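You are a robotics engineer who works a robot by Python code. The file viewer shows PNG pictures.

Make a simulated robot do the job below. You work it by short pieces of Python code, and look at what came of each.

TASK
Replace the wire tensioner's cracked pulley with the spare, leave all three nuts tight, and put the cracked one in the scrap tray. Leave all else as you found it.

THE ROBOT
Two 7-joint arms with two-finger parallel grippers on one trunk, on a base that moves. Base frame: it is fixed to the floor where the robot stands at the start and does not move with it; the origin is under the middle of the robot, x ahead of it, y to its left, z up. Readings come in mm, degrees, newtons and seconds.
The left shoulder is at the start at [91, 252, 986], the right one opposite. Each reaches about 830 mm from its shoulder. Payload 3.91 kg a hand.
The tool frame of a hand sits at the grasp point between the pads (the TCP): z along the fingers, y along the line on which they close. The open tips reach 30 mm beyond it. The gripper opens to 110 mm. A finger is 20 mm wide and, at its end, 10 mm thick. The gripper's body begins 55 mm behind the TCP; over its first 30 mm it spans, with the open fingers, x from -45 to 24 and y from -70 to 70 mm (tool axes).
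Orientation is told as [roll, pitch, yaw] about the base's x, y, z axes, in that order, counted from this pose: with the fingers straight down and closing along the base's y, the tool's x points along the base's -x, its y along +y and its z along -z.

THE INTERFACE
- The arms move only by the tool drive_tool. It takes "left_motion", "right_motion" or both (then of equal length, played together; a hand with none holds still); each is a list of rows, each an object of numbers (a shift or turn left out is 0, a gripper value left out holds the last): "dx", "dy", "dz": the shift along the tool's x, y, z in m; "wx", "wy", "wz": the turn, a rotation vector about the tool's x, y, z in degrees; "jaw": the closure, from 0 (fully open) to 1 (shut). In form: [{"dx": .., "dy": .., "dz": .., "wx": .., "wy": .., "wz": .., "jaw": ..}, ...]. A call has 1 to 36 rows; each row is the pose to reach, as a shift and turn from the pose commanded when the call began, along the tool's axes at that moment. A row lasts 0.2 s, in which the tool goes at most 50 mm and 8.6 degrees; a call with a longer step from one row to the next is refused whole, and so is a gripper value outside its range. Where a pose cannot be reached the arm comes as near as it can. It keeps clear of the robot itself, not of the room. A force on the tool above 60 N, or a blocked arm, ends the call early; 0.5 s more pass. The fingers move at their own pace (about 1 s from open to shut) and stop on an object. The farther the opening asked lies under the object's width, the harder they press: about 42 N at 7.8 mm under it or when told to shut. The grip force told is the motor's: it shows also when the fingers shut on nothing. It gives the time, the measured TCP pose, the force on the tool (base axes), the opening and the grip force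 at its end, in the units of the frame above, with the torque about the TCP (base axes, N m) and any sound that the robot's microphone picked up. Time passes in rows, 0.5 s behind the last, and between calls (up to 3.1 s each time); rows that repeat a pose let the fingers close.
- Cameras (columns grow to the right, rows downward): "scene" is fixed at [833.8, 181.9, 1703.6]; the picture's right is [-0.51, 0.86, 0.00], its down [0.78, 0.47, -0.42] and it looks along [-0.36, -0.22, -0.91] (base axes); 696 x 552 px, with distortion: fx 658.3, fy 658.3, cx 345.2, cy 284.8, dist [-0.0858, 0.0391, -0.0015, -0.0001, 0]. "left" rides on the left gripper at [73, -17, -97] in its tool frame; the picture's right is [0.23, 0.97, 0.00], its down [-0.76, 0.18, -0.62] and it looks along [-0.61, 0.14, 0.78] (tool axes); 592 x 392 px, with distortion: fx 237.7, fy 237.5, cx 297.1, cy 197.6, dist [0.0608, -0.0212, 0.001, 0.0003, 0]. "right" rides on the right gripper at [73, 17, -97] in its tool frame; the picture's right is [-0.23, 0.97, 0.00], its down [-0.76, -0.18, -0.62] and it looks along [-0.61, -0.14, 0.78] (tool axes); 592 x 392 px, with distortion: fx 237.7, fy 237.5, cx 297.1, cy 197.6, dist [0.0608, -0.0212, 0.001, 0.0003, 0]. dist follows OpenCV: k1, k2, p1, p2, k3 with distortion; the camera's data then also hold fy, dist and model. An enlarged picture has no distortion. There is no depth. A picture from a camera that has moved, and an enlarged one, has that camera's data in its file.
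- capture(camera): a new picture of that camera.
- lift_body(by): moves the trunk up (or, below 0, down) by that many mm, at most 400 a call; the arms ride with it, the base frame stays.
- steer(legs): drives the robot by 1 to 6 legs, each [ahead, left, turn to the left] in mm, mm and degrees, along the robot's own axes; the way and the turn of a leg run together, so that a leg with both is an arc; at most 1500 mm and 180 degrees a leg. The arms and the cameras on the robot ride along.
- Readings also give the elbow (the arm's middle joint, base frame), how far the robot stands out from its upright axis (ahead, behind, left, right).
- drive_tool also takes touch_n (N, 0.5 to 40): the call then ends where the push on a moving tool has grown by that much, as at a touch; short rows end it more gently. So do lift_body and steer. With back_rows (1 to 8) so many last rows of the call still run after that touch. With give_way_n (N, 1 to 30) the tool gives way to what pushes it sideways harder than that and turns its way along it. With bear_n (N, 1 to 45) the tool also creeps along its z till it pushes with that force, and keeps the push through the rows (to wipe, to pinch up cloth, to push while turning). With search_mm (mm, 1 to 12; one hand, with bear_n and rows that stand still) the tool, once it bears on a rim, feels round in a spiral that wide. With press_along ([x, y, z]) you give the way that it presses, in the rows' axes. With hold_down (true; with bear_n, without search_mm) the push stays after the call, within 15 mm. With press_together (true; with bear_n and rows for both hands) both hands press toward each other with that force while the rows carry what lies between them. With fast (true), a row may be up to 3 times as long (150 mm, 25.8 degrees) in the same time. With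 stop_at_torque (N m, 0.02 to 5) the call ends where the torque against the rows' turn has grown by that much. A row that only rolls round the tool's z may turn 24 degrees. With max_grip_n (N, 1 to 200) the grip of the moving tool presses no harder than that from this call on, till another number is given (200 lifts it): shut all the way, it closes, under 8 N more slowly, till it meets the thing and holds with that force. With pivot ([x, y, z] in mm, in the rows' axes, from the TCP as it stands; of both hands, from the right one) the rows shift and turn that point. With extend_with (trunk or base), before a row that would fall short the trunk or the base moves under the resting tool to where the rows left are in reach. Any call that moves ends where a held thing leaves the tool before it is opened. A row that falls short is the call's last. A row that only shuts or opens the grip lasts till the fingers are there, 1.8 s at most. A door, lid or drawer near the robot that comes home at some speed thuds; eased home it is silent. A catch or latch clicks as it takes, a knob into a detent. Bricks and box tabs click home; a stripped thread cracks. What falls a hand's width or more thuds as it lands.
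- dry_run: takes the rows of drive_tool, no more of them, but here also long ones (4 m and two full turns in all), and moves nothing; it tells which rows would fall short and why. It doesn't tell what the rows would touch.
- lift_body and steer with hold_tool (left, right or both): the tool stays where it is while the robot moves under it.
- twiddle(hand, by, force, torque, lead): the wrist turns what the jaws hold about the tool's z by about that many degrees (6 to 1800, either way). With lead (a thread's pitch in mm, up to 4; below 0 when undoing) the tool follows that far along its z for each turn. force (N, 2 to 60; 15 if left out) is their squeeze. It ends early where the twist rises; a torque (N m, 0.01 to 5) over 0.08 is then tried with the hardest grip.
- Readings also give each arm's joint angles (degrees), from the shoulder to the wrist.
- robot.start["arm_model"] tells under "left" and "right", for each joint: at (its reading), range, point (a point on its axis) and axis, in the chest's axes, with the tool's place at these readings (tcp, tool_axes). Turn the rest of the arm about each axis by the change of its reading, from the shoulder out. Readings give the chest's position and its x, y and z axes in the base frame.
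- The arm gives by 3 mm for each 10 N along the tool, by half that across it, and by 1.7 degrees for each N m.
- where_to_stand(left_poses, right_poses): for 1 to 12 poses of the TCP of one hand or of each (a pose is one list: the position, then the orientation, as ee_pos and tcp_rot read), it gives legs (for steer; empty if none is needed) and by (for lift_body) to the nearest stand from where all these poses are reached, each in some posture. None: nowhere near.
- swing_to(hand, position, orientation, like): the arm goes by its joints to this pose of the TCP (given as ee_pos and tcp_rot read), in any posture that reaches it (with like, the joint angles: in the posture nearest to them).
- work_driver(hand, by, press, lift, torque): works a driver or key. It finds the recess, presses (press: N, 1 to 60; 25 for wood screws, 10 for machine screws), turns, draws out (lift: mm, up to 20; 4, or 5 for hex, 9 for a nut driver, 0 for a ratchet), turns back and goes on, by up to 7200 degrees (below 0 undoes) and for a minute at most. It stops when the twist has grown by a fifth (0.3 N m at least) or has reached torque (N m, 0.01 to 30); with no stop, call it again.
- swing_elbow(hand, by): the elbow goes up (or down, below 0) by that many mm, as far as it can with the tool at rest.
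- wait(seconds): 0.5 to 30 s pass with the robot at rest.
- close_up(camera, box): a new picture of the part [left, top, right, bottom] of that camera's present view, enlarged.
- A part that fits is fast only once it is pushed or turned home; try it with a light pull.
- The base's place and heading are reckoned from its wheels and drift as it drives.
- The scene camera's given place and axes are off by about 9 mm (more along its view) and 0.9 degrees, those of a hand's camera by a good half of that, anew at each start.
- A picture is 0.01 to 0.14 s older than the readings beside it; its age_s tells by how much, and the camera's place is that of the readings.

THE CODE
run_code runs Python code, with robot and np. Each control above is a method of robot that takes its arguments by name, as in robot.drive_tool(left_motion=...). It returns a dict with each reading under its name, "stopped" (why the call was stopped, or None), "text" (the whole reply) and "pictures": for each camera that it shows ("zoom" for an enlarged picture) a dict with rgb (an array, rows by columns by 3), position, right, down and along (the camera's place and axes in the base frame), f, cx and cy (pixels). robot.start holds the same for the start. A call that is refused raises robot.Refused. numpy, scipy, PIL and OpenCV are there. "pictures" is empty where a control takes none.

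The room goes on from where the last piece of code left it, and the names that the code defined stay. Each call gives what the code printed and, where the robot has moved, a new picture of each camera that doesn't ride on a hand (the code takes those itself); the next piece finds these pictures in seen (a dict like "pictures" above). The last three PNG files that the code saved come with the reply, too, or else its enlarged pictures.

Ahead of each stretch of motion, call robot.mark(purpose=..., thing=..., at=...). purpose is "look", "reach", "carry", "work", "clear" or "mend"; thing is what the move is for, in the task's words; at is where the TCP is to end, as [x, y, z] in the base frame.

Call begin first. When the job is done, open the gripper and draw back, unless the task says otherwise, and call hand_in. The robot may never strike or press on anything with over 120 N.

Request:
begin()

```text
The code runs in /workdir/runs/start0.
t: 0.0
left_ee_pos: [555.9, 273.1, 1074.1]
left_tcp_rot: [0.0, 0.0, 0.0]
left_contact_force: [-1.5, -0.3, -0.1]
left_moment: [-0.01, 0.0, 0.0]
left_finger_gap: 109.9
left_grip_force: 0.1
left_joint angles: [156.1, 38.4, -87.8, 75.5, 108.7, -115.2, 41.8]
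left_elbow: [332.6, 433.0, 1124.6]
right_ee_pos: [345.0, -123.7, 1052.4]
right_tcp_rot: [-0.1, 0.0, 0.0]
right_contact_force: [-0.8, -0.1, -0.6]
right_moment: [0.02, -0.06, -0.02]
right_finger_gap: 110.0
right_grip_force: 0.1
right_joint angles: [144.6, 29.5, -58.7, 118.0, -54.0, 115.1, -78.7]
right_elbow: [371.1, -393.0, 1095.9]
trunk travel left (down, up): [-245.0, 269.0]
robot x, y, heading: [0.7, -1.0, 0.1]
stands out: [609.0, 322.0, 504.0, 467.0]
chest position: [74.2, -0.1, 997.6]
chest axes: [[0.804, 0.0, -0.5946], [0.0, 1.0, 0.0], [0.5946, 0.0, 0.804]]
at 0 s; pictures: scene
```

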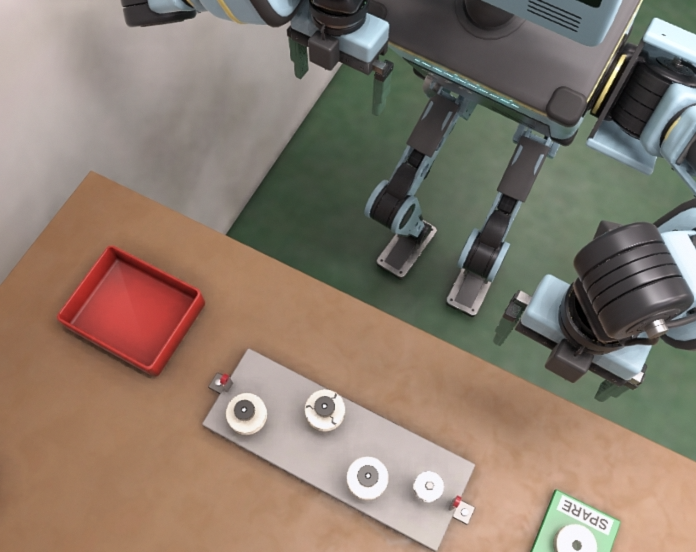

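```python
from PIL import Image
print(robot.start.keys())
print(robot.start['arm_model'])
print({k:v for k,v in robot.start['pictures']['scene'].items() if k!='rgb'})
def save(p,name):
    Image.fromarray(p['rgb']).save(name)
z=robot.close_up(camera='scene',box=[190,330,350,460]); save(z['pictures']['zoom'],'a.png')
print({k:v for k,v in z['pictures']['zoom'].items() if k!='rgb'}, z['pictures']['zoom']['rgb'].shape)
z2=robot.close_up(camera='scene',box=[330,425,490,552]); save(z2['pictures']['zoom'],'b.png')
z3=robot.close_up(camera='scene',box=[510,460,640,552]); save(z3['pictures']['zoom'],'c.png')
```

```text
dict_keys(['stopped', 'text', 't', 'left_ee_pos', 'left_tcp_rot', 'left_contact_force', 'left_moment', 'left_finger_gap', 'left_grip_force', 'left_joint angles', 'left_elbow', 'right_ee_pos', 'right_tcp_rot', 'right_contact_force', 'right_moment', 'right_finger_gap', 'right_grip_force', 'right_joint angles', 'right_elbow', 'trunk travel left (down, up)', 'robot x, y, heading', 'stands out', 'chest position', 'chest axes', 'pictures', 'arm_model'])
{'left': {'at': [156.07, 38.4, -87.84, 75.54, 108.69, -115.17, 41.79], 'range': [[-66.0, 170.0], [-23.0, 147.0], [-147.0, 147.0], [2.0, 144.0], [-164.0, 164.0], [-115.0, 115.0], [-172.0, 172.0]], 'point': [[20.0, 182.0, 0.0], [20.0, 252.0, 0.0], [51.7, 314.0, 71.5], [132.3, 435.2, 255.9], [168.4, 399.9, 345.4], [228.9, 273.9, 500.6], [261.6, 273.9, 456.4]], 'axis': [[0.0, -1.0, 0.0], [-0.9141, 0.0, 0.4055], [-0.3178, -0.6212, -0.7163], [0.9229, -0.0295, -0.3839], [-0.2898, 0.6032, -0.7431], [-0.5358, -0.7456, -0.3962], [-0.5945, 0.0, 0.8041]], 'slides': [False, False, False, False, False, False, False], 'tcp': [341.9, 273.9, 347.8], 'tool_axes': [[-0.8041, 0.0, -0.5945], [-0.0001, 1.0, 0.0], [0.5945, 0.0, -0.8041]]}, 'right':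 {'at': [144.6, 29.46, -58.67, 117.95, -54.05, 115.15, -78.67], 'range': [[-66.0, 170.0], [-23.0, 147.0], [-147.0, 147.0], [2.0, 144.0], [-164.0, 164.0], [-115.0, 115.0], [-172.0, 172.0]], 'point': [[20.0, -182.0, 0.0], [20.0, -252.0, 0.0], [70.4, -301.1, 70.9], [182.4, -393.4, 255.5], [154.3, -308.7, 306.6], [71.6, -123.3, 355.8], [104.4, -123.3, 311.6]], 'axis': [[0.0, -1.0, 0.0], [0.8152, 0.0, -0.5792], [0.5043, -0.4918, 0.7098], [-0.8444, -0.4528, 0.2863], [-0.3959, 0.8875, 0.2359], [-0.7879, -0.1963, -0.5837], [0.5952, 0.0002, -0.8035]], 'slides': [False, False, False, False, False, False, False], 'tcp': [184.7, -123.3, 203.2], 'tool_axes': [[-0.8035, 0.0002, -0.5952], [0.0, 1.0, 0.0003], [0.5952, 0.0002, -0.8035]]}}
{'position': array([ 833.8,  181.9, 1703.6]), 'right': array([-0.5149,  0.8572,  0.    ]), 'down': array([ 0.7788,  0.4678, -0.4179]), 'along': array([-0.3583, -0.2152, -0.9085]), 'f': 658.3, 'cx': 345.2, 'cy': 284.8, 'fy': 658.3, 'dist': array([-0.0858,  0.0391, -0.0015, -0.0001,  0.    ]), 'model': 'radial', 'age_s': 0.085}
{'position': array([ 833.8,  181.9, 1703.6]), 'right': array([-0.5149,  0.8572,  0.    ]), 'down': array([ 0.7788,  0.4678, -0.4179]), 'along': array([-0.3583, -0.2152, -0.9085]), 'f': 2737.1, 'cx': 664.1, 'cy': -188.2, 'age_s': 0.085} (549, 696, 3)
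at 0 s; pictures: a.png, b.png, c.png
```

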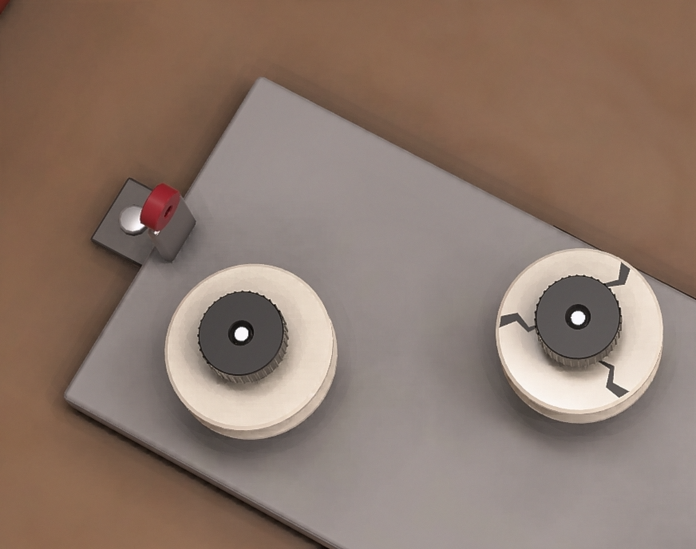

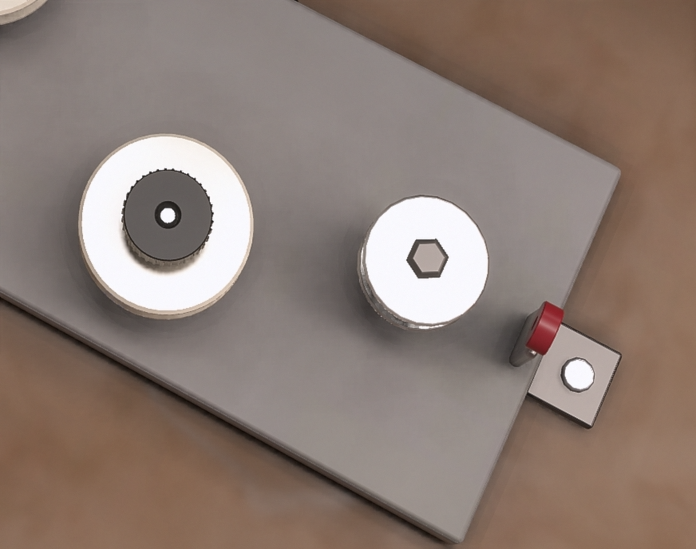

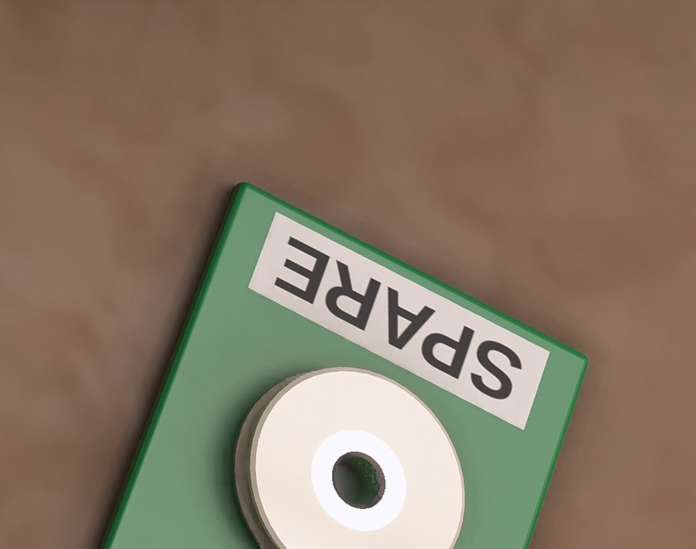

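```python
L0=robot.capture(camera='left')['pictures']['left']; save(L0,'a.png')
R0=robot.capture(camera='right')['pictures']['right']; save(R0,'b.png')
S0=robot.capture(camera='scene')['pictures']['scene']
for p in (L0,R0): print({k:v for k,v in p.items() if k!='rgb'})
```

```text
{'position': array([ 483.9,  257.7, 1171.9]), 'right': array([-2.279e-01,  9.737e-01,  8.000e-04]), 'down': array([0.7621, 0.1778, 0.6225]), 'along': array([ 0.606 ,  0.1424, -0.7826]), 'f': 237.7, 'cx': 297.1, 'cy': 197.6, 'fy': 237.5, 'dist': array([ 0.0608, -0.0212,  0.001 ,  0.0003,  0.    ]), 'model': 'radial', 'age_s': 0.031}
{'position': array([ 270.3, -105.4, 1150.7]), 'right': array([ 2.268e-01,  9.739e-01, -4.000e-04]), 'down': array([ 0.7617, -0.1771,  0.6233]), 'along': array([ 0.6069, -0.1416, -0.782 ]), 'f': 237.7, 'cx': 297.1, 'cy': 197.6, 'fy': 237.5, 'dist': array([ 0.0608, -0.0212,  0.001 ,  0.0003,  0.    ]), 'model': 'radial', 'age_s': 0.034}
at 0 s; pictures: a.png, b.png
```

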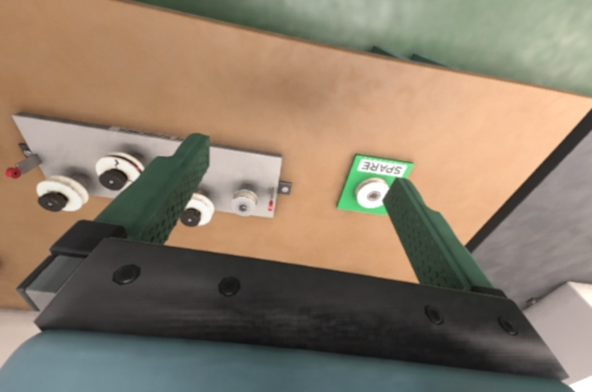

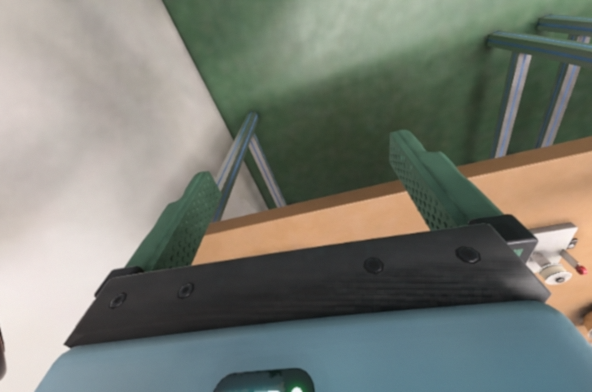

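```python
zl1=robot.close_up(camera='left',box=[0,100,160,230])['pictures']['zoom']; save(zl1,'a.png')
zl2=robot.close_up(camera='left',box=[160,130,310,240])['pictures']['zoom']; save(zl2,'b.png')
zl3=robot.close_up(camera='left',box=[320,140,430,225])['pictures']['zoom']; save(zl3,'c.png')
for p in (zl1,zl2,zl3): print({k:v for k,v in p.items() if k!='rgb'},p['rgb'].shape)
zs1=z['pictures']['zoom'];zs2=z2['pictures']['zoom'];zs3=z3['pictures']['zoom']
```

```text
{'position': array([ 483.9,  257.7, 1171.9]), 'right': array([-2.279e-01,  9.737e-01,  8.000e-04]), 'down': array([0.7621, 0.1778, 0.6225]), 'along': array([ 0.606 ,  0.1424, -0.7826]), 'f': 732.9, 'cx': 895.9, 'cy': 294.5, 'age_s': 0.031} (393, 592, 3)
{'position': array([ 483.9,  257.7, 1171.9]), 'right': array([-2.279e-01,  9.737e-01,  8.000e-04]), 'down': array([0.7621, 0.1778, 0.6225]), 'along': array([ 0.606 ,  0.1424, -0.7826]), 'f': 850.6, 'cx': 514.0, 'cy': 241.0, 'age_s': 0.031} (393, 592, 3)
{'position': array([ 483.9,  257.7, 1171.9]), 'right': array([-2.279e-01,  9.737e-01,  8.000e-04]), 'down': array([0.7621, 0.1778, 0.6225]), 'along': array([ 0.606 ,  0.1424, -0.7826]), 'f': 1099.1, 'cx': -59.0, 'cy': 265.7, 'age_s': 0.031} (393, 592, 3)
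at 0 s; pictures: a.png, b.png, c.png
```

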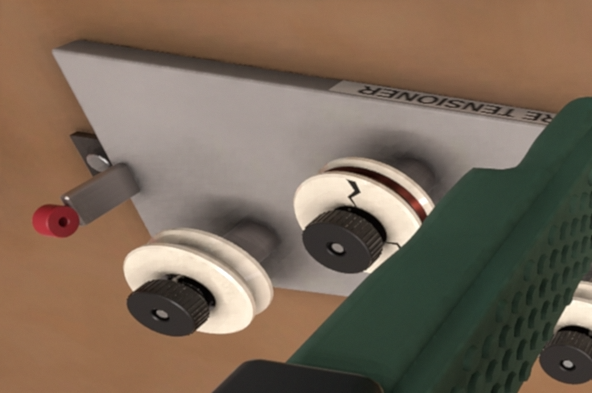

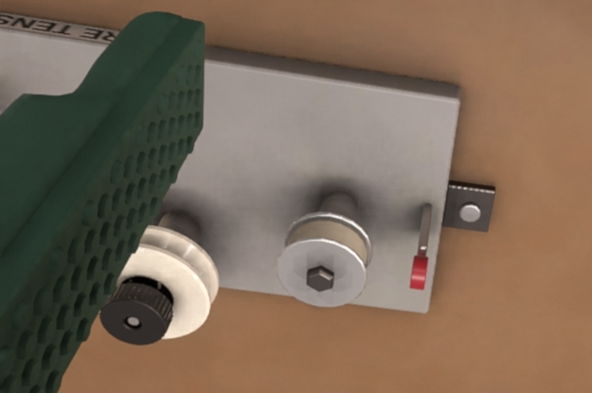

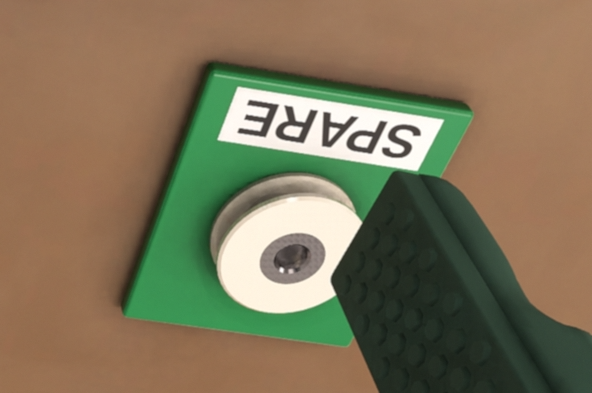

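```python
import cv2
def ray(p,u,v):
    if 'dist' in p:
        K=np.array([[p['f'],0,p['cx']],[0,p.get('fy',p['f']),p['cy']],[0,0,1.]])
        x,y=cv2.undistortPoints(np.array([[[u,v]]],float),K,np.array(p['dist']))[0,0]
    else:
        x=(u-p['cx'])/p['f']; y=(v-p['cy'])/p['f']
    d=np.array(p['along'])+x*np.array(p['right'])+y*np.array(p['down'])
    return np.array(p['position'],float),d/np.linalg.norm(d)
def tri(*obs):
    A=np.zeros((3,3));b=np.zeros(3);rs=[]
    for p,u,v in obs:
        o,d=ray(p,u,v);M=np.eye(3)-np.outer(d,d);A+=M;b+=M@o;rs.append((o,M))
    X=np.linalg.solve(A,b)
    return X.round(1),[round(float(np.linalg.norm(M@(X-o))),1) for o,M in rs]
def onz(p,u,v,z):
    o,d=ray(p,u,v);return o+d*(z-o[2])/d[2]
def proj(p,X):
    d=np.array(X,float)-p['position'];x=d@p['right']/(d@p['along']);y=d@p['down']/(d@p['along'])
    if 'dist' in p:
        k1,k2,p1,p2,k3=p['dist'];r2=x*x+y*y;s=1+k1*r2+k2*r2*r2
        x,y=x*s+2*p1*x*y+p2*(r2+2*x*x),y*s+p1*(r2+2*y*y)+2*p2*x*y
    return np.array([p['cx']+p['f']*x,p['cy']+p.get('fy',p['f'])*y])
print('stud1',tri((zs1,241.5,334),(zl1,162,315)))
print('stud2',tri((zs1,578,317),(zl1,338,248)))
print('stud3',tri((zs2,167.5,215),(zl2,133,322)))
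print('hex',tri((zs2,427,258),(zl2,320,280)))
print('spare',tri((zs3,358.5,479),(zl3,292,258)))
print('plate c1',tri((zs1,261,78),(zl1,52,50)))
print('plate c2',tri((zs2,621,172),(zl2,460,98)))
print('plate c3',tri((zs2,461,543),(zl2,427,312)))
print('bolt',tri((zs2,577,375),(zl2,470,213)))
print('pad',tri((zs3,241,183),(zl3,209,66)),tri((zs3,588,357),(zl3,473,110)))
```

```text
stud1 (array([740.2,  -6.7, 940. ]), [12.5, 12.5])
stud2 (array([686.6,  72.6, 940.1]), [12.8, 12.8])
stud3 (array([727.8, 158. , 943.8]), [12.5, 12.5])
hex (array([698.5, 223.3, 936.5]), [12.2, 12.2])
spare (array([661.9, 399.7, 908.2]), [8.9, 8.9])
plate c1 (array([662.3, -65.9, 875.9]), [12.6, 12.6])
plate c2 (array([639. , 261.7, 890.7]), [12.0, 12.0])
plate c3 (array([750.6, 268.1, 889.5]), [11.8, 11.8])
bolt (array([694.1, 276.3, 885.9]), [12.0, 12.0])
pad (array([613.5, 356.3, 892.7]), [9.4, 9.4]) (array([608.2, 435.5, 897.1]), [7.4, 7.4])
at 0 s; pictures: none, as the robot has not moved
```

```python
def cu(cam,box): return robot.close_up(camera=cam,box=box)['pictures']['zoom']
a=cu('left',[20,160,100,215]); save(a,'a.png')
b=cu('left',[80,140,160,195]); save(b,'b.png')
c=cu('left',[160,180,240,235]); save(c,'c.png')
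print(a['f'])
```

```text
1747.8
at 0 s; pictures: a.png, b.png, c.png
```

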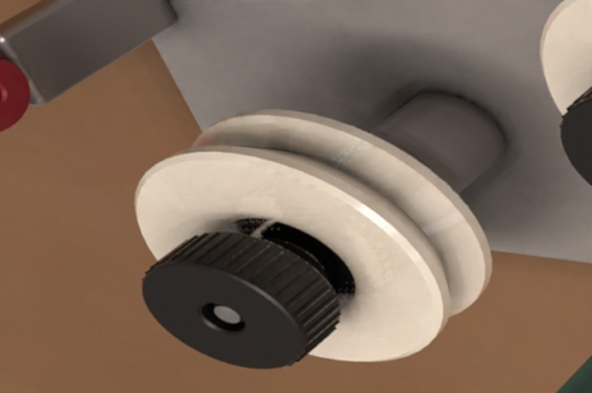

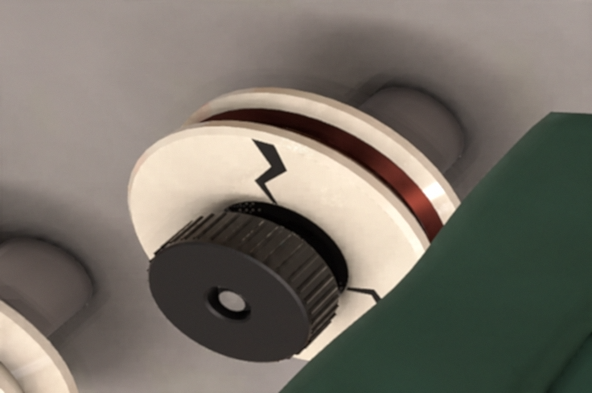

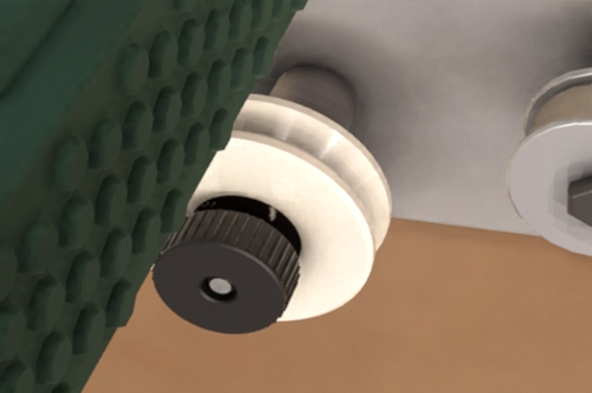

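```python
from scipy.spatial.transform import Rotation as Ro
RD=np.diag([-1.,1,-1])
def Rm(rpy): return Ro.from_euler('xyz',rpy,degrees=True).as_matrix()@RD
def rpy(R): return Ro.from_matrix(R@RD).as_euler('xyz',degrees=True)
for uv in [(111,246),(203,293),(155,375),(58,318),(130,310)]:
    print(uv,onz(S0,*uv,905).round(0))
print('edge',onz(S0,228,235,875).round(0),onz(S0,690,457,875).round(0))
r=robot.where_to_stand(left_poses=[[686,73,945,0,0,0],[662,400,920,0,0,0],[640,-200,940,0,0,-45],[686,73,1020,0,0,0],[728,158,955,0,0,0]],right_poses=[[686,73,955,0,0,0],[740,-7,955,0,0,0],[686,73,1020,0,0,0]])
print(r['text'])
r=robot.where_to_stand(right_poses=[[686,73,945,0,0,0],[662,400,920,0,0,45],[640,-200,940,0,0,0],[686,73,1020,0,0,0],[740,-7,955,0,0,0]],left_poses=[[686,73,955,0,0,0],[728,158,955,0,0,0],[686,73,1020,0,0,0]])
print(r['text'])
```

```text
(111, 246) [ 636. -316.  905.]
(203, 293) [ 627. -164.  905.]
(155, 375) [ 751. -149.  905.]
(58, 318) [ 757. -308.  905.]
(130, 310) [ 697. -232.  905.]
edge [ 526. -200.  875.] [488. 484. 875.]
legs: [[375.0, -75.0, 0.0]]
by: 200.0
legs: [[375.0, 225.0, 0.0]]
by: 200.0
at 0 s; pictures: scene
```

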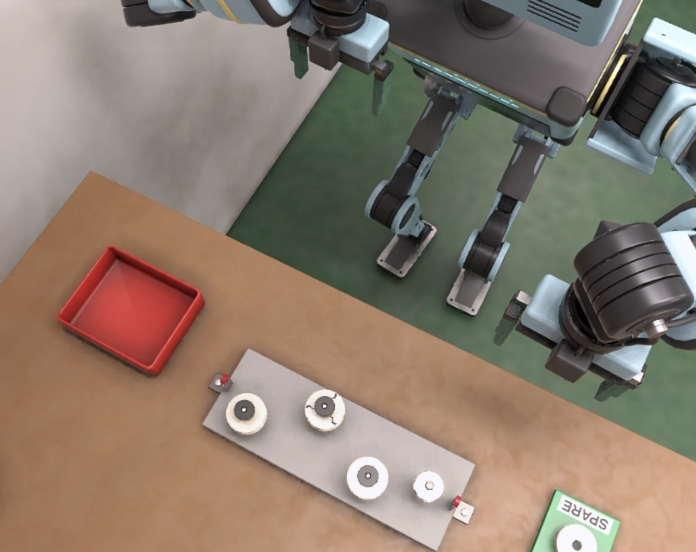

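```python
print('feet',onz(S0,405,277,0).round(0),onz(S0,472,315,0).round(0),'knees',onz(S0,390,210,450).round(0))
def ws(l=None,r=None):
    kw={}
    if l: kw['left_poses']=l
    if r: kw['right_poses']=r
    print(robot.where_to_stand(**kw)['text'].replace('\n',' '))
n1=[740,-7,955];n2=[686,73,955];n3=[728,158,955];sp=[662,400,920];tr=[680,-220,925]
Y=lambda p,y=0,dz=0:[p[0],p[1],p[2]+dz,0,0,y]
ws(l=[Y(n2)]);ws(r=[Y(n2)]);ws(l=[Y(n3)]);ws(r=[Y(n1)]);ws(l=[Y(sp)]);ws(r=[Y(tr)])
print('G');ws(l=[Y(n2),Y(n2,0,60),Y(n3),Y(sp)],r=[Y(n2),Y(n2,0,60),Y(n1),Y(tr)])
print('A');ws(l=[Y(n2),Y(n2,0,60),Y(n3),Y(sp),Y([660,-190,925],-45)],r=[Y(n2),Y(n2,0,60),Y(n1)])
print('A');ws(l=[Y([660,-190,925],-45)]);ws(l=[Y([660,-190,925],0)]);ws(l=[Y([660,-190,925],-90)])
print('B');ws(r=[Y(sp,45)])
```

```text
feet [ 53. -87.   0.] [ 59. 131.   0.] knees [ 132. -124.  450.]
legs: [[150.0, 0.0, 0.0]] by: 0.0
legs: [[150.0, 150.0, 0.0]] by: 0.0
legs: [[150.0, -75.0, 0.0]] by: 0.0
legs: [[225.0, 0.0, 0.0]] by: 0.0
legs: [[75.0, 75.0, 0.0]] by: 0.0
legs: [[150.0, 0.0, 0.0]] by: 0.0
G
legs: [[225.0, 75.0, 0.0]] by: 0.0
A
legs: [[300.0, -75.0, 0.0]] by: 100.0
A
legs: [[150.0, -225.0, 0.0]] by: 0.0
legs: [[150.0, -225.0, 0.0]] by: 0.0
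legs: [[150.0, -225.0, 0.0]] by: 0.0
B
legs: [[225.0, 300.0, 0.0]] by: 0.0
at 0 s; pictures: scene
```

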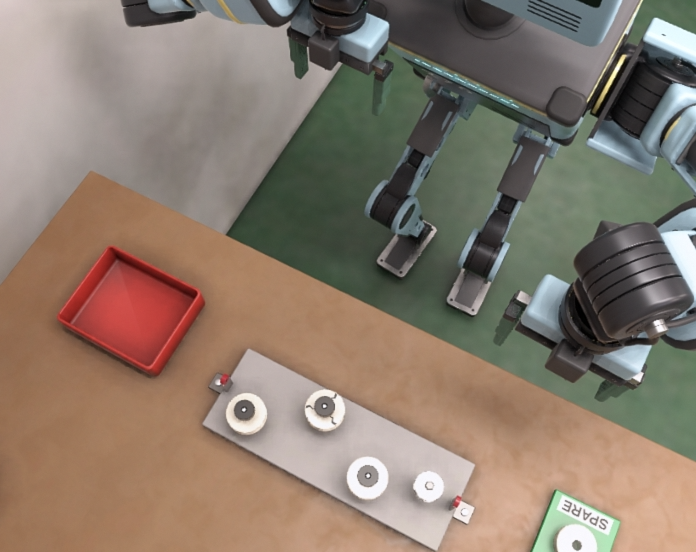

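```python
from scipy.optimize import least_squares
AM=robot.start['arm_model']
def fk(h,q,cp,ca):
    m=AM[h];R=np.eye(3);t=np.zeros(3);pts=[]
    for i in range(7):
        a=np.array(m['axis'][i]);a=a/np.linalg.norm(a);p=np.array(m['point'][i])
        pts.append(R@p+t)
        Ri=Ro.from_rotvec(a*np.radians(q[i]-m['at'][i])).as_matrix()
        t=R@(p-Ri@p)+t;R=R@Ri
    C=np.array(ca).T
    return np.array(cp)+C@(R@np.array(m['tcp'])+t), C@R@np.array(m['tool_axes']).T, [np.array(cp)+C@p for p in pts]
st=robot.start
p,R,pts=fk('left',st['left_joint angles'],st['chest position'],st['chest axes']);print(p,rpy(R),np.round(pts))
def ik(h,P,Rt,cp,ca,q0,w=0.02):
    lo,hi=np.array(AM[h]['range']).T
    def f(q):
        p,R,_=fk(h,q,cp,ca)
        return np.r_[p-P,Ro.from_matrix(R@Rt.T).as_rotvec()*300,w*(q-q0)]
    s=least_squares(f,np.clip(q0,lo+.01,hi-.01),bounds=(lo,hi))
    p,R,pts=fk(h,s.x,cp,ca)
    return s.x.round(0),round(np.linalg.norm(s.fun[:6]),1),pts[3].round(0)
cp=np.array(st['chest position'])+[225,75,0]
for h,P,y in [('left',n2,0),('left',n2,-30),('left',np.add(n2,[0,0,80]),-30),('left',n3,-30),('left',n1,-30),('left',sp,0),('left',[620,300,910],0),('right',n2,30),('right',np.add(n2,[0,0,60]),30),('right',n1,30),('right',tr,0)]:
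    print(h,P,y,*ik(h,np.array(P,float),Rm([0,0,y]),cp,st['chest axes'],np.array(st[h+'_joint angles'])))
```

```text
[ 555.81197074  273.87556062 1074.42593075] [-0.03288281 -0.0172323   0.02684746] [[  90.  182.  986.]
 [  90.  252.  986.]
 [ 158.  314. 1024.]
 [ 333.  435. 1125.]
 [ 415.  400. 1175.]
 [ 556.  274. 1264.]
 [ 556.  274. 1209.]]
left [686, 73, 955] 0 [149.  13. -89.  95. 112. -94.  83.] 0.0 [ 622.  373. 1111.]
left [686, 73, 955] -30 [146.  13. -86.  95. 110. -97.  54.] 0.0 [ 627.  372. 1098.]
left [ 686   73 1035] -30 [ 153.   11.  -82.   86.  116. -104.   50.] 0.0 [ 610.  360. 1140.]
left [728, 158, 955] -30 [145.  25. -86.  96. 108. -99.  43.] 0.0 [ 614.  439. 1087.]
left [740, -7, 955] -30 [145.  -4. -87.  68. 107. -98.  44.] 0.0 [ 628.  276. 1093.]
left [662, 400, 920] 0 [ 148.   68.  -92.  119.  106. -101.   53.] 0.0 [ 460.  623. 1041.]
left [620, 300, 910] 0 [148.  56. -91. 130. 110. -95.  75.] 0.0 [ 511.  586. 1062.]
right [686, 73, 955] 30 [ 136.   12.  -73.   96.  -79.  108. -123.] 0.0 [ 641. -216. 1047.]
right [ 686   73 1015] 30 [ 141.    9.  -69.   89.  -75.  113. -125.] 0.0 [ 635. -204. 1079.]
right [740, -7, 955] 30 [ 134.   22.  -73.   93.  -81.  109. -136.] 0.0 [ 630. -275. 1039.]
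right [680, -220, 925] 0 [ 127.   59.  -67.  116.  -79.  111. -121.] 0.0 [ 509. -449. 1000.]
at 0 s; pictures: none, as the robot has not moved
```

```python
robot.mark(purpose='reach',thing="wire tensioner's cracked pulley",at=[781,348,1074])
r=robot.steer(legs=[[225,75,0]])
print(r['text'])
last=r
L1=robot.capture(camera='left')['pictures']['left']; save(L1,'a.png')
R1=robot.capture(camera='right')['pictures']['right']; save(R1,'b.png')
```

```text
t: 2.1
left_ee_pos: [783.2, 346.0, 1074.1]
left_tcp_rot: [-0.1, 0.1, -0.3]
left_contact_force: [-0.3, -0.6, -0.3]
left_moment: [-0.02, 0.02, -0.02]
left_finger_gap: 109.9
left_grip_force: 0.0
left_joint angles: [156.1, 38.4, -87.8, 75.5, 108.7, -115.2, 41.8]
left_elbow: [562.3, 509.5, 1124.2]
right_ee_pos: [569.6, -49.3, 1051.2]
right_tcp_rot: [0.0, 0.0, -0.4]
right_contact_force: [0.1, -0.3, -0.3]
right_moment: [0.02, 0.05, -0.03]
right_finger_gap: 110.0
right_grip_force: 0.0
right_joint angles: [144.6, 29.5, -58.7, 118.0, -54.1, 115.1, -78.7]
right_elbow: [597.5, -316.8, 1096.7]
trunk travel left (down, up): [-245.0, 269.0]
robot x, y, heading: [226.2, 77.1, 0.0]
stands out: [610.0, 321.0, 504.0, 467.0]
chest position: [299.1, 75.1, 997.1]
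chest axes: [[0.8038, -0.0043, -0.5949], [0.0052, 1.0, -0.0002], [0.5949, -0.003, 0.8038]]
at 2 s; pictures: scene, a.png, b.png
```

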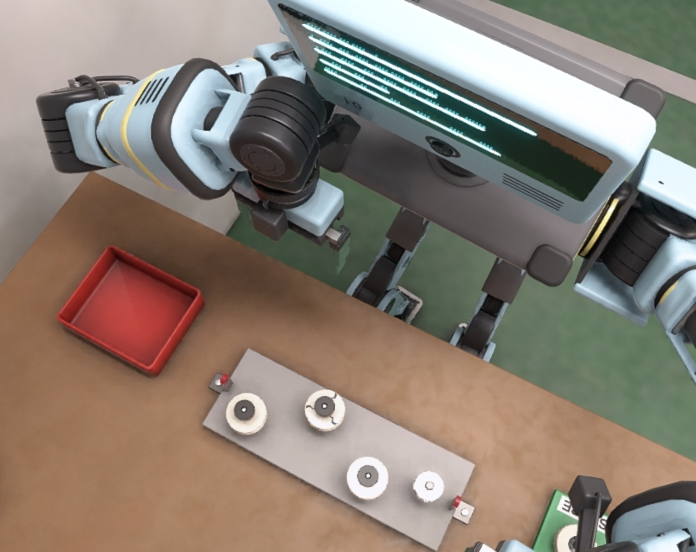

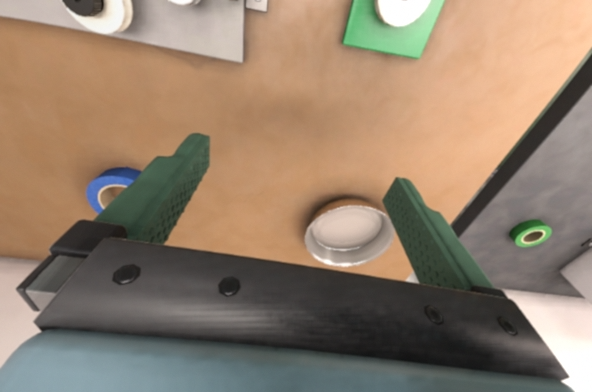

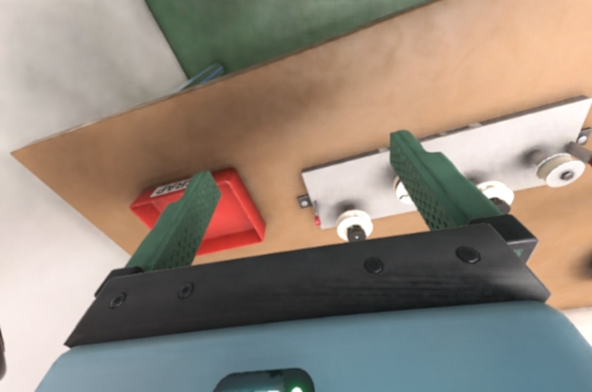

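```python
r1a=cu('right',[290,150,430,250]); save(r1a,'a.png')
r1b=cu('right',[120,155,280,265]); save(r1b,'b.png')
r1c=cu('right',[460,85,592,220]); save(r1c,'c.png')
l1a=cu('left',[50,0,280,80]); l1b=cu('left',[330,0,460,80])
```

```text
at 2 s; pictures: a.png, b.png, c.png
```

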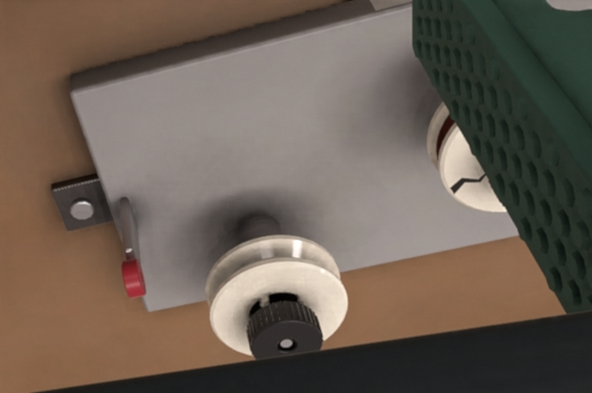

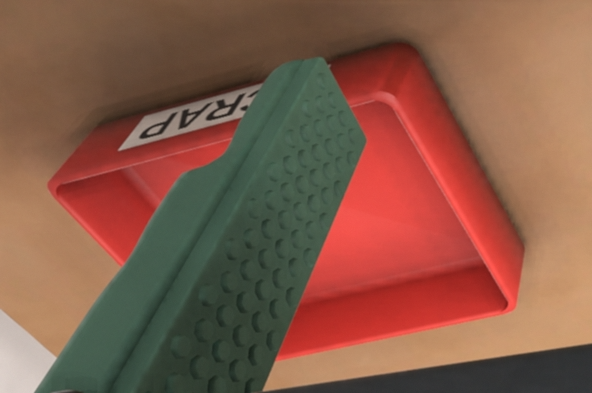

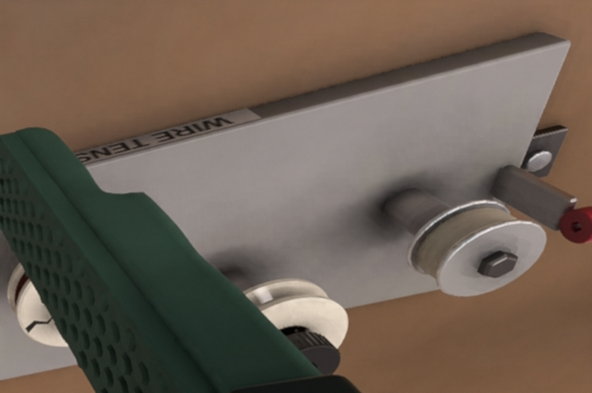

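```python
save(l1a,'a.png');save(l1b,'b.png')
print('stud1 L0+R1',tri((r1a,286.5,344.5),(zl1,162,315)), 'S+R1',tri((r1a,286.5,344.5),(zs1,241.5,334)))
print('hex',tri((r1c,498,265),(zl2,320,280)),tri((r1c,498,265),(zs2,427,258)))
print('c1',tri((r1a,70,92),(zl1,52,50)),tri((r1a,70,92),(zs1,261,78)))
print('c2',tri((r1c,571,41),(zl2,460,98)),tri((r1c,571,41),(zs2,621,172)))
print('bolt2',tri((r1c,540,161),(zl2,470,213)))
print('bolt1',tri((r1a,82,210),(zl1,97,162)))
```

```text
stud1 L0+R1 (array([759.3,  -9.1, 924.4]), [0.7, 0.7]) S+R1 (array([733.5, -13.6, 946.5]), [2.4, 2.4])
hex (array([721.1, 233.2, 912.3]), [1.0, 1.0]) (array([698. , 209.9, 934.1]), [1.9, 1.9])
c1 (array([677. , -68.7, 860.3]), [0.0, 0.0]) (array([657. , -67.4, 893.8]), [3.1, 3.1])
c2 (array([657.9, 275.6, 858. ]), [0.1, 0.1]) (array([640.1, 248.2, 886.3]), [2.9, 2.9])
bolt2 (array([717.1, 291.7, 854.5]), [0.8, 0.8])
bolt1 (array([736.2, -77.1, 856.5]), [0.0, 0.0])
at 2 s; pictures: a.png, b.png
```

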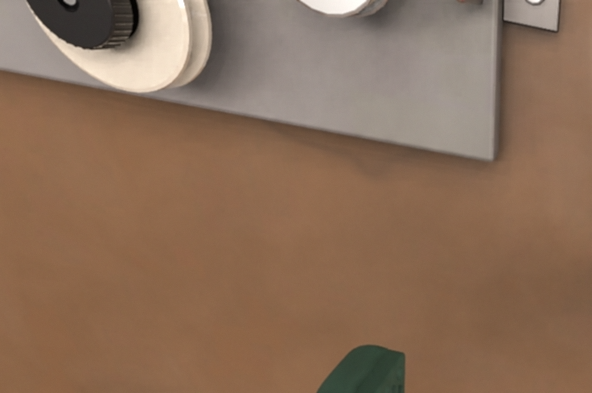

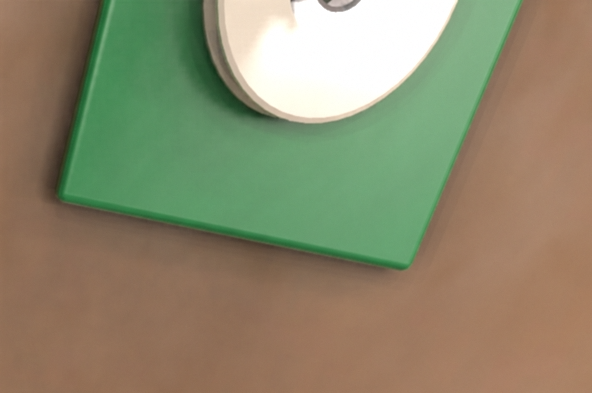

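```python
from scipy.spatial.transform import Slerp
from scipy.interpolate import PchipInterpolator
J=lambda gap: float(np.clip(1-gap/110.,0,1))
def pose(h): return np.array(last[h+'_ee_pos'],float),Rm(last[h+'_tcp_rot'])
JAW={'left':0.,'right':0.}
def plan(h,wps,gap=None,n=None,v=32.,w=7.,jspan=(0,1)):
    # wps: list of (pos, rpy); smooth path from the present pose
    p0,R0=pose(h)
    P=[p0]+[np.array(a,float) for a,b in wps];Rs=[R0]+[Rm(b) for a,b in wps]
    rv=[Ro.from_matrix(R0.T@R).as_rotvec(degrees=True) for R in Rs]
    seg=[max(np.linalg.norm(P[i+1]-P[i])/v,np.linalg.norm(rv[i+1]-rv[i])/w,1e-3) for i in range(len(wps))]
    s=np.r_[0,np.cumsum(seg)]
    if n is None: n=int(min(36,max(2,np.ceil(s[-1]*1.3)+1)))
    u=np.arange(1,n+1)/n; e=0.45*u+0.55*(3*u**2-2*u**3)
    fp=PchipInterpolator(s,np.array(P));fr=PchipInterpolator(s,np.array(rv))
    rows=[]
    for k in range(n):
        d=R0.T@(fp(e[k]*s[-1])-p0)/1000;q=fr(e[k]*s[-1])
        row=dict(dx=d[0],dy=d[1],dz=d[2],wx=q[0],wy=q[1],wz=q[2])
        if gap is not None:
            t=np.clip((u[k]-jspan[0])/(jspan[1]-jspan[0]),0,1);row['jaw']=JAW[h]+(J(gap)-JAW[h])*t
        rows.append({a:float(b) for a,b in row.items()})
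    return rows
KEYS=['ee_pos','tcp_rot','contact_force','moment','finger_gap','grip_force','joint angles']
def show(r,hands=('left','right')):
    print('t',r['t'],'stopped',r['stopped'])
    for h in hands: print(h,{k:r[h+'_'+k] for k in KEYS})
    ex=[l for l in r['text'].split('\n') if not l.startswith(('left_','right_','t:','trunk','robot x','stands','chest'))]
    if ex: print('  ',ex)
def drive(L=None,R=None,**kw):
    global last
    a={}
    if L: a['left_motion']=L
    if R: a['right_motion']=R
    last=robot.drive_tool(**a,**kw)
    for h,m in (('left',L),('right',R)):
        if m:
            js=[x['jaw'] for x in m if 'jaw' in x]
            if js: JAW[h]=js[-1]
    show(last,[h for h,m in (('left',L),('right',R)) if m]);return last
def dry(L=None,R=None):
    a={}
    if L: a['left_motion']=L
    if R: a['right_motion']=R
    print(robot.dry_run(**a)['text'])
def cap(cam): return robot.capture(camera=cam)['pictures'][cam]
Lr=plan('left',[([690,175,1020],[0,0,-15])],gap=80,n=9)
Rr=plan('right',[([650,-140,1030],[0,0,45])],gap=80,n=9)
dry(Lr,Rr)
```

```text
every row is in reach
at 2 s; pictures: scene
```

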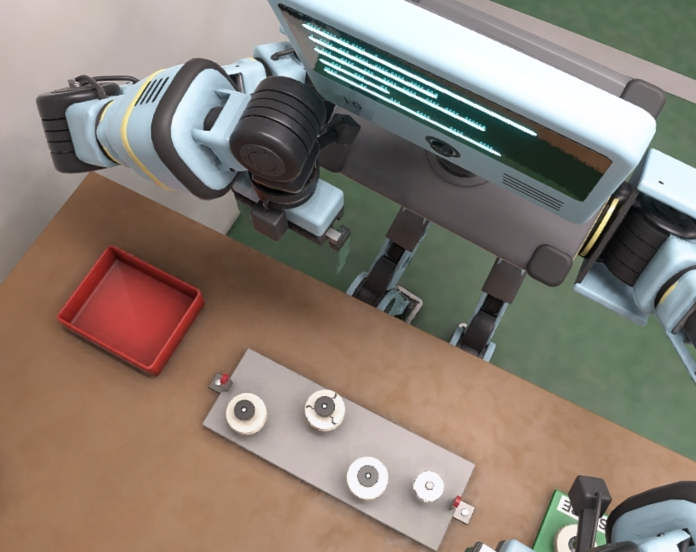

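```python
FL110=[cu('left',[160,120,240,190]),cu('left',[360,165,440,235])]
FR110=[cu('right',[160,160,240,230]),cu('right',[370,120,450,190])]
poses={'L0':(np.array(st['left_ee_pos']),Rm(st['left_tcp_rot'])),'L1':pose('left'),'R1':pose('right')}
robot.mark(purpose='reach',thing="nut of the cracked pulley",at=[690,175,1020])
drive(Lr,Rr)
L2=cap('left');R2=cap('right');save(L2,'a.png');save(R2,'b.png')
poses['L2']=pose('left');poses['R2']=pose('right')
```

```text
t 4.4 stopped None
left {'ee_pos': [690.4, 175.2, 1019.8], 'tcp_rot': [0.1, 0.0, -15.1], 'contact_force': [-0.2, 1.0, -0.4], 'moment': [-0.03, 0.01, 0.01], 'finger_gap': 79.9, 'grip_force': 0.1, 'joint angles': [152.7, 27.9, -84.1, 99.2, 116.5, -103.5, 60.9]}
right {'ee_pos': [649.1, -139.2, 1030.5], 'tcp_rot': [0.0, 0.1, 44.9], 'contact_force': [-0.1, -0.6, -0.3], 'moment': [0.02, -0.01, -0.01], 'finger_gap': 79.8, 'grip_force': 0.0, 'joint angles': [144.8, 45.4, -69.2, 111.6, -63.2, 115.3, -150.4]}
   ["left joints allow a turn about the tool's z of: [230.0, -120.0]", "right joints allow a turn about the tool's z of: [330.0, -20.0]"]
at 4 s; pictures: scene, a.png, b.png
```

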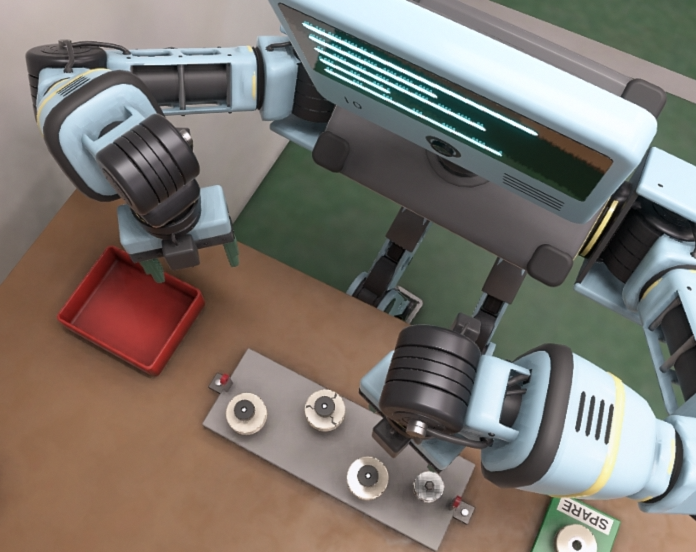

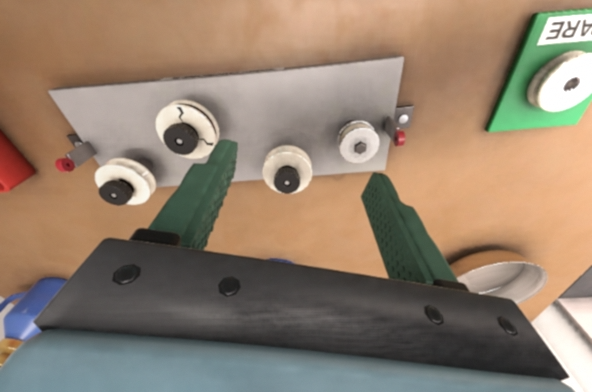

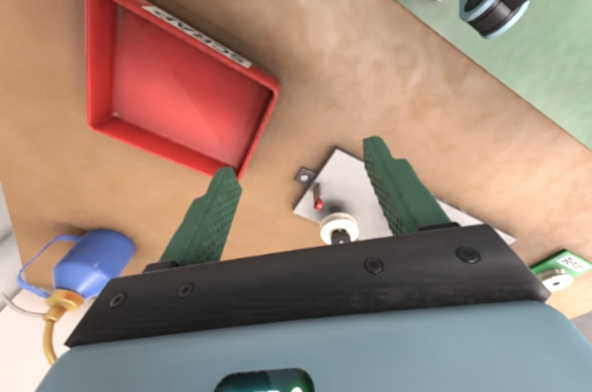

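```python
l2={'n1':cu('left',[75,150,165,210]),'n2':cu('left',[145,98,235,158]),'n3':cu('left',[243,140,333,200]),'hex':cu('left',[330,100,420,160]),'sp':cu('left',[502,50,592,115]),'c1':cu('left',[30,80,120,150]),'c2':cu('left',[360,40,450,100])}
FL80=[cu('left',[185,125,265,195]),cu('left',[340,160,420,230])]
def sheet(ps,name,cols=2):
    ims=[p['rgb'] if isinstance(p,dict) else p for p in ps]
    h=max(i.shape[0] for i in ims);w=max(i.shape[1] for i in ims)
    rows=(len(ims)+cols-1)//cols
    out=np.zeros((rows*h,cols*w,3),np.uint8)
    for k,i in enumerate(ims): out[(k//cols)*h:(k//cols)*h+i.shape[0],(k%cols)*w:(k%cols)*w+i.shape[1]]=i
    Image.fromarray(out).save(name);print(name,'tile',w,h)
sheet([l2[k] for k in ['n1','n2','n3','hex']],'a.png')
sheet([l2[k] for k in ['sp','c1','c2']],'b.png')
sheet(FL110+FL80,'c.png')
```

```text
a.png tile 592 393
b.png tile 592 393
c.png tile 592 393
at 4 s; pictures: a.png, b.png, c.png
```

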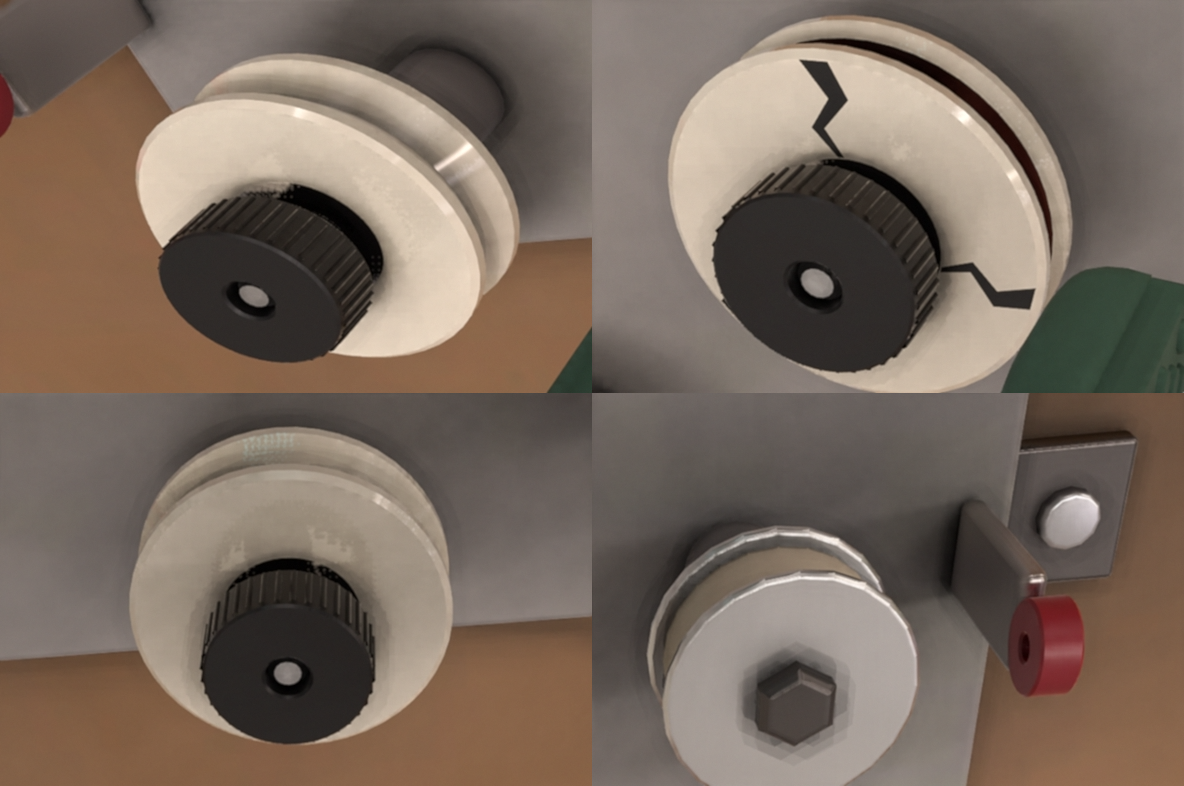

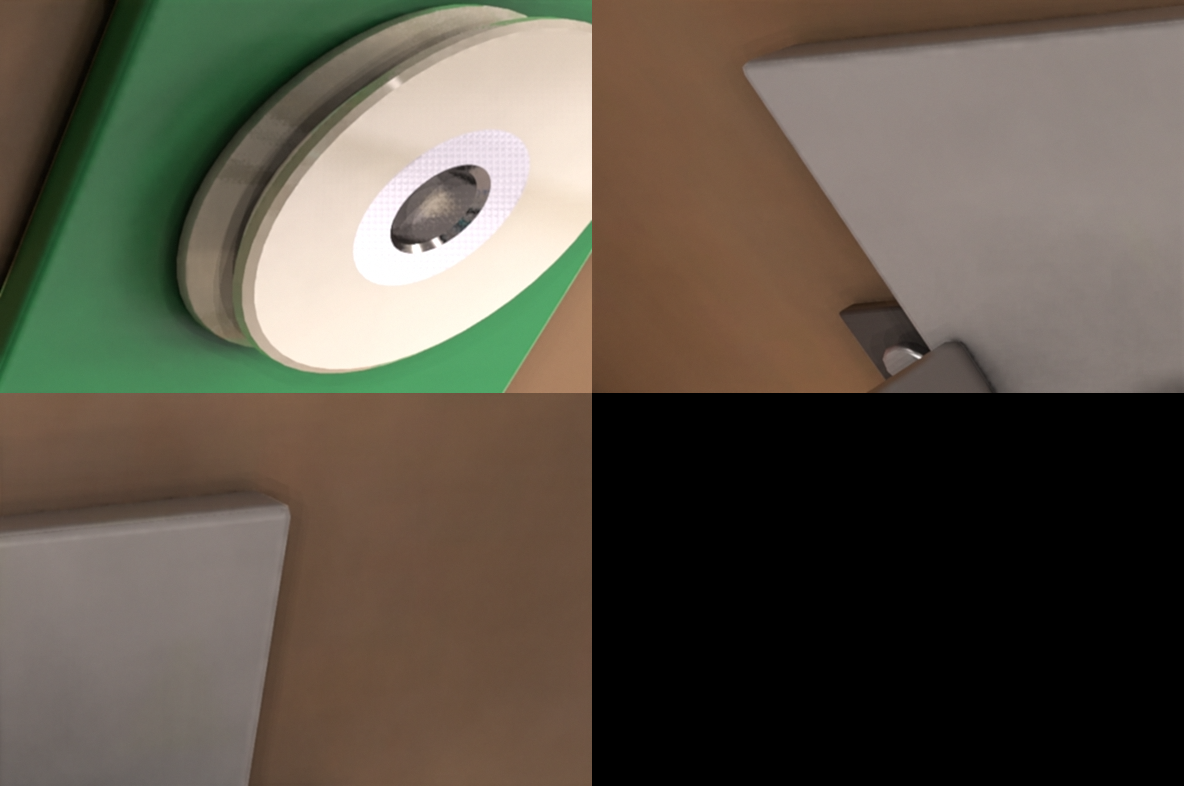

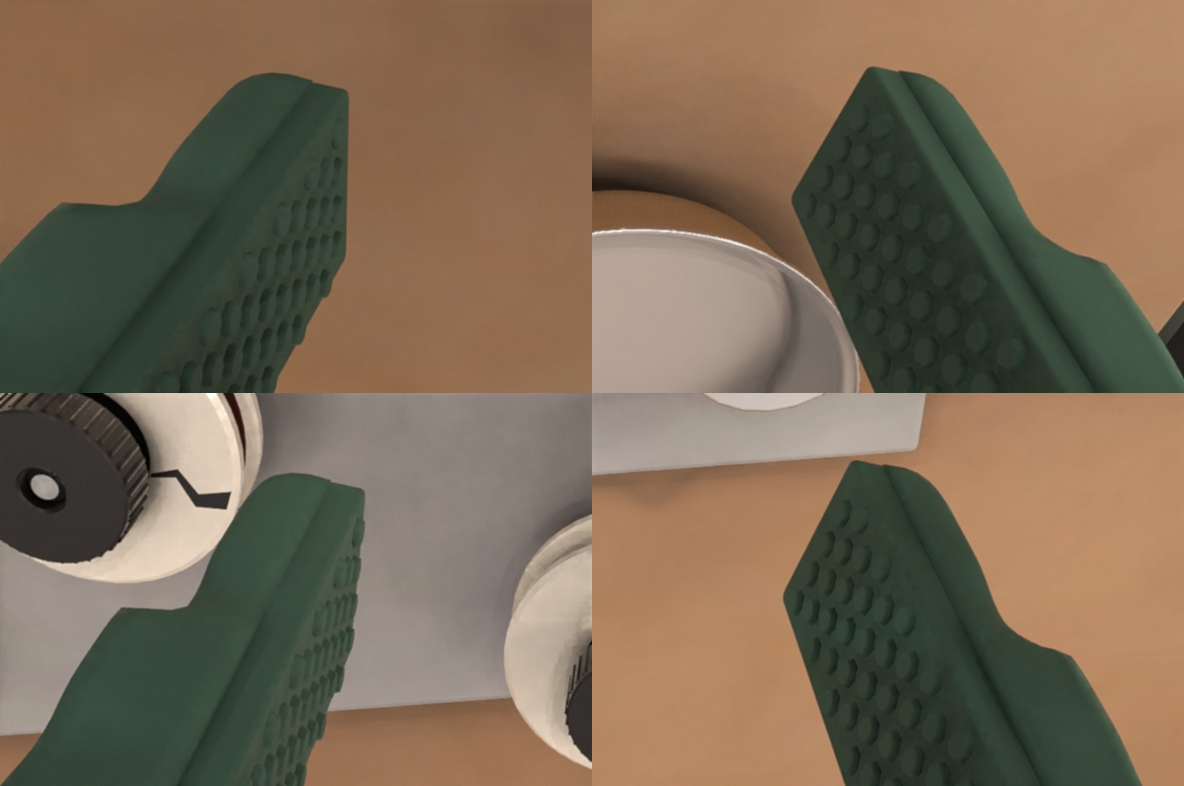

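```python
def camR(p):
    R=np.array([p['right'],p['down'],p['along']]).T
    U,_,V=np.linalg.svd(R);return U@V
for k,p in (('L0',L0),('L1',L1),('L2',L2),('R1',R1),('R2',R2)):
    t,R=poses[k];print(k,(R.T@(p['position']-t)).round(2),(R.T@camR(p)).round(4).T.tolist())
```

```text
L0 [ 72.  -15.4 -97.8] [[0.2278, 0.9737, -0.0008], [-0.7621, 0.1778, -0.6225], [-0.606, 0.1424, 0.7826]]
L1 [ 73.2  -14.85 -97.95] [[0.228, 0.9737, -0.0009], [-0.7607, 0.1776, -0.6244], [-0.6078, 0.1431, 0.7811]]
L2 [ 72.82 -15.54 -98.23] [[0.2265, 0.974, -0.0008], [-0.7626, 0.1768, -0.6222], [-0.6059, 0.1415, 0.7829]]
R1 [ 75.32  17.47 -98.  ] [[-0.2269, 0.9739, -0.0002], [-0.7611, -0.1774, -0.6239], [-0.6077, -0.1414, 0.7815]]
R2 [ 71.69  16.35 -96.78] [[-0.2261, 0.9741, -0.0011], [-0.7617, -0.1775, -0.6231], [-0.6071, -0.1401, 0.7822]]
at 4 s; pictures: none, as the robot has not moved
```

```python
for i in range(2):
    c=robot.capture(camera='left');print(c['text']);print(c['pictures']['left']['position'])
p,R,_=fk('left',last['left_joint angles'],last['chest position'],last['chest axes']);print(p,rpy(R));print(last['text'])
```

```text
taken
[ 616.  179. 1118.]
taken
[ 616.  179. 1118.]
[ 689.73950264  175.13661518 1019.95173041] [  0.07358636   0.06156862 -15.08708893]
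t: 4.4
left_ee_pos: [690.4, 175.2, 1019.8]
left_tcp_rot: [0.1, 0.0, -15.1]
left_contact_force: [-0.2, 1.0, -0.4]
left_moment: [-0.03, 0.01, 0.01]
left_finger_gap: 79.9
left_grip_force: 0.1
left_joint angles: [152.7, 27.9, -84.1, 99.2, 116.5, -103.5, 60.9]
left_elbow: [591.4, 451.9, 1127.9]
right_ee_pos: [649.1, -139.2, 1030.5]
right_tcp_rot: [0.0, 0.1, 44.9]
right_contact_force: [-0.1, -0.6, -0.3]
right_moment: [0.02, -0.01, -0.01]
right_finger_gap: 79.8
right_grip_force: 0.0
right_joint angles: [144.8, 45.4, -69.2, 111.6, -63.2, 115.3, -150.4]
right_elbow: [549.8, -393.3, 1074.2]
left joints allow a turn about the tool's z of: [230.0, -120.0]
right joints allow a turn about the tool's z of: [330.0, -20.0]
trunk travel left (down, up): [-245.0, 269.0]
robot x, y, heading: [226.7, 77.3, 0.0]
stands out: [512.0, 322.0, 446.0, 542.0]
chest position: [299.2, 75.4, 998.5]
chest axes: [[0.8045, -0.0042, -0.5939], [0.0052, 1.0, 0.0], [0.5939, -0.0031, 0.8045]]
at 4 s; pictures: none, as the robot has not moved
```

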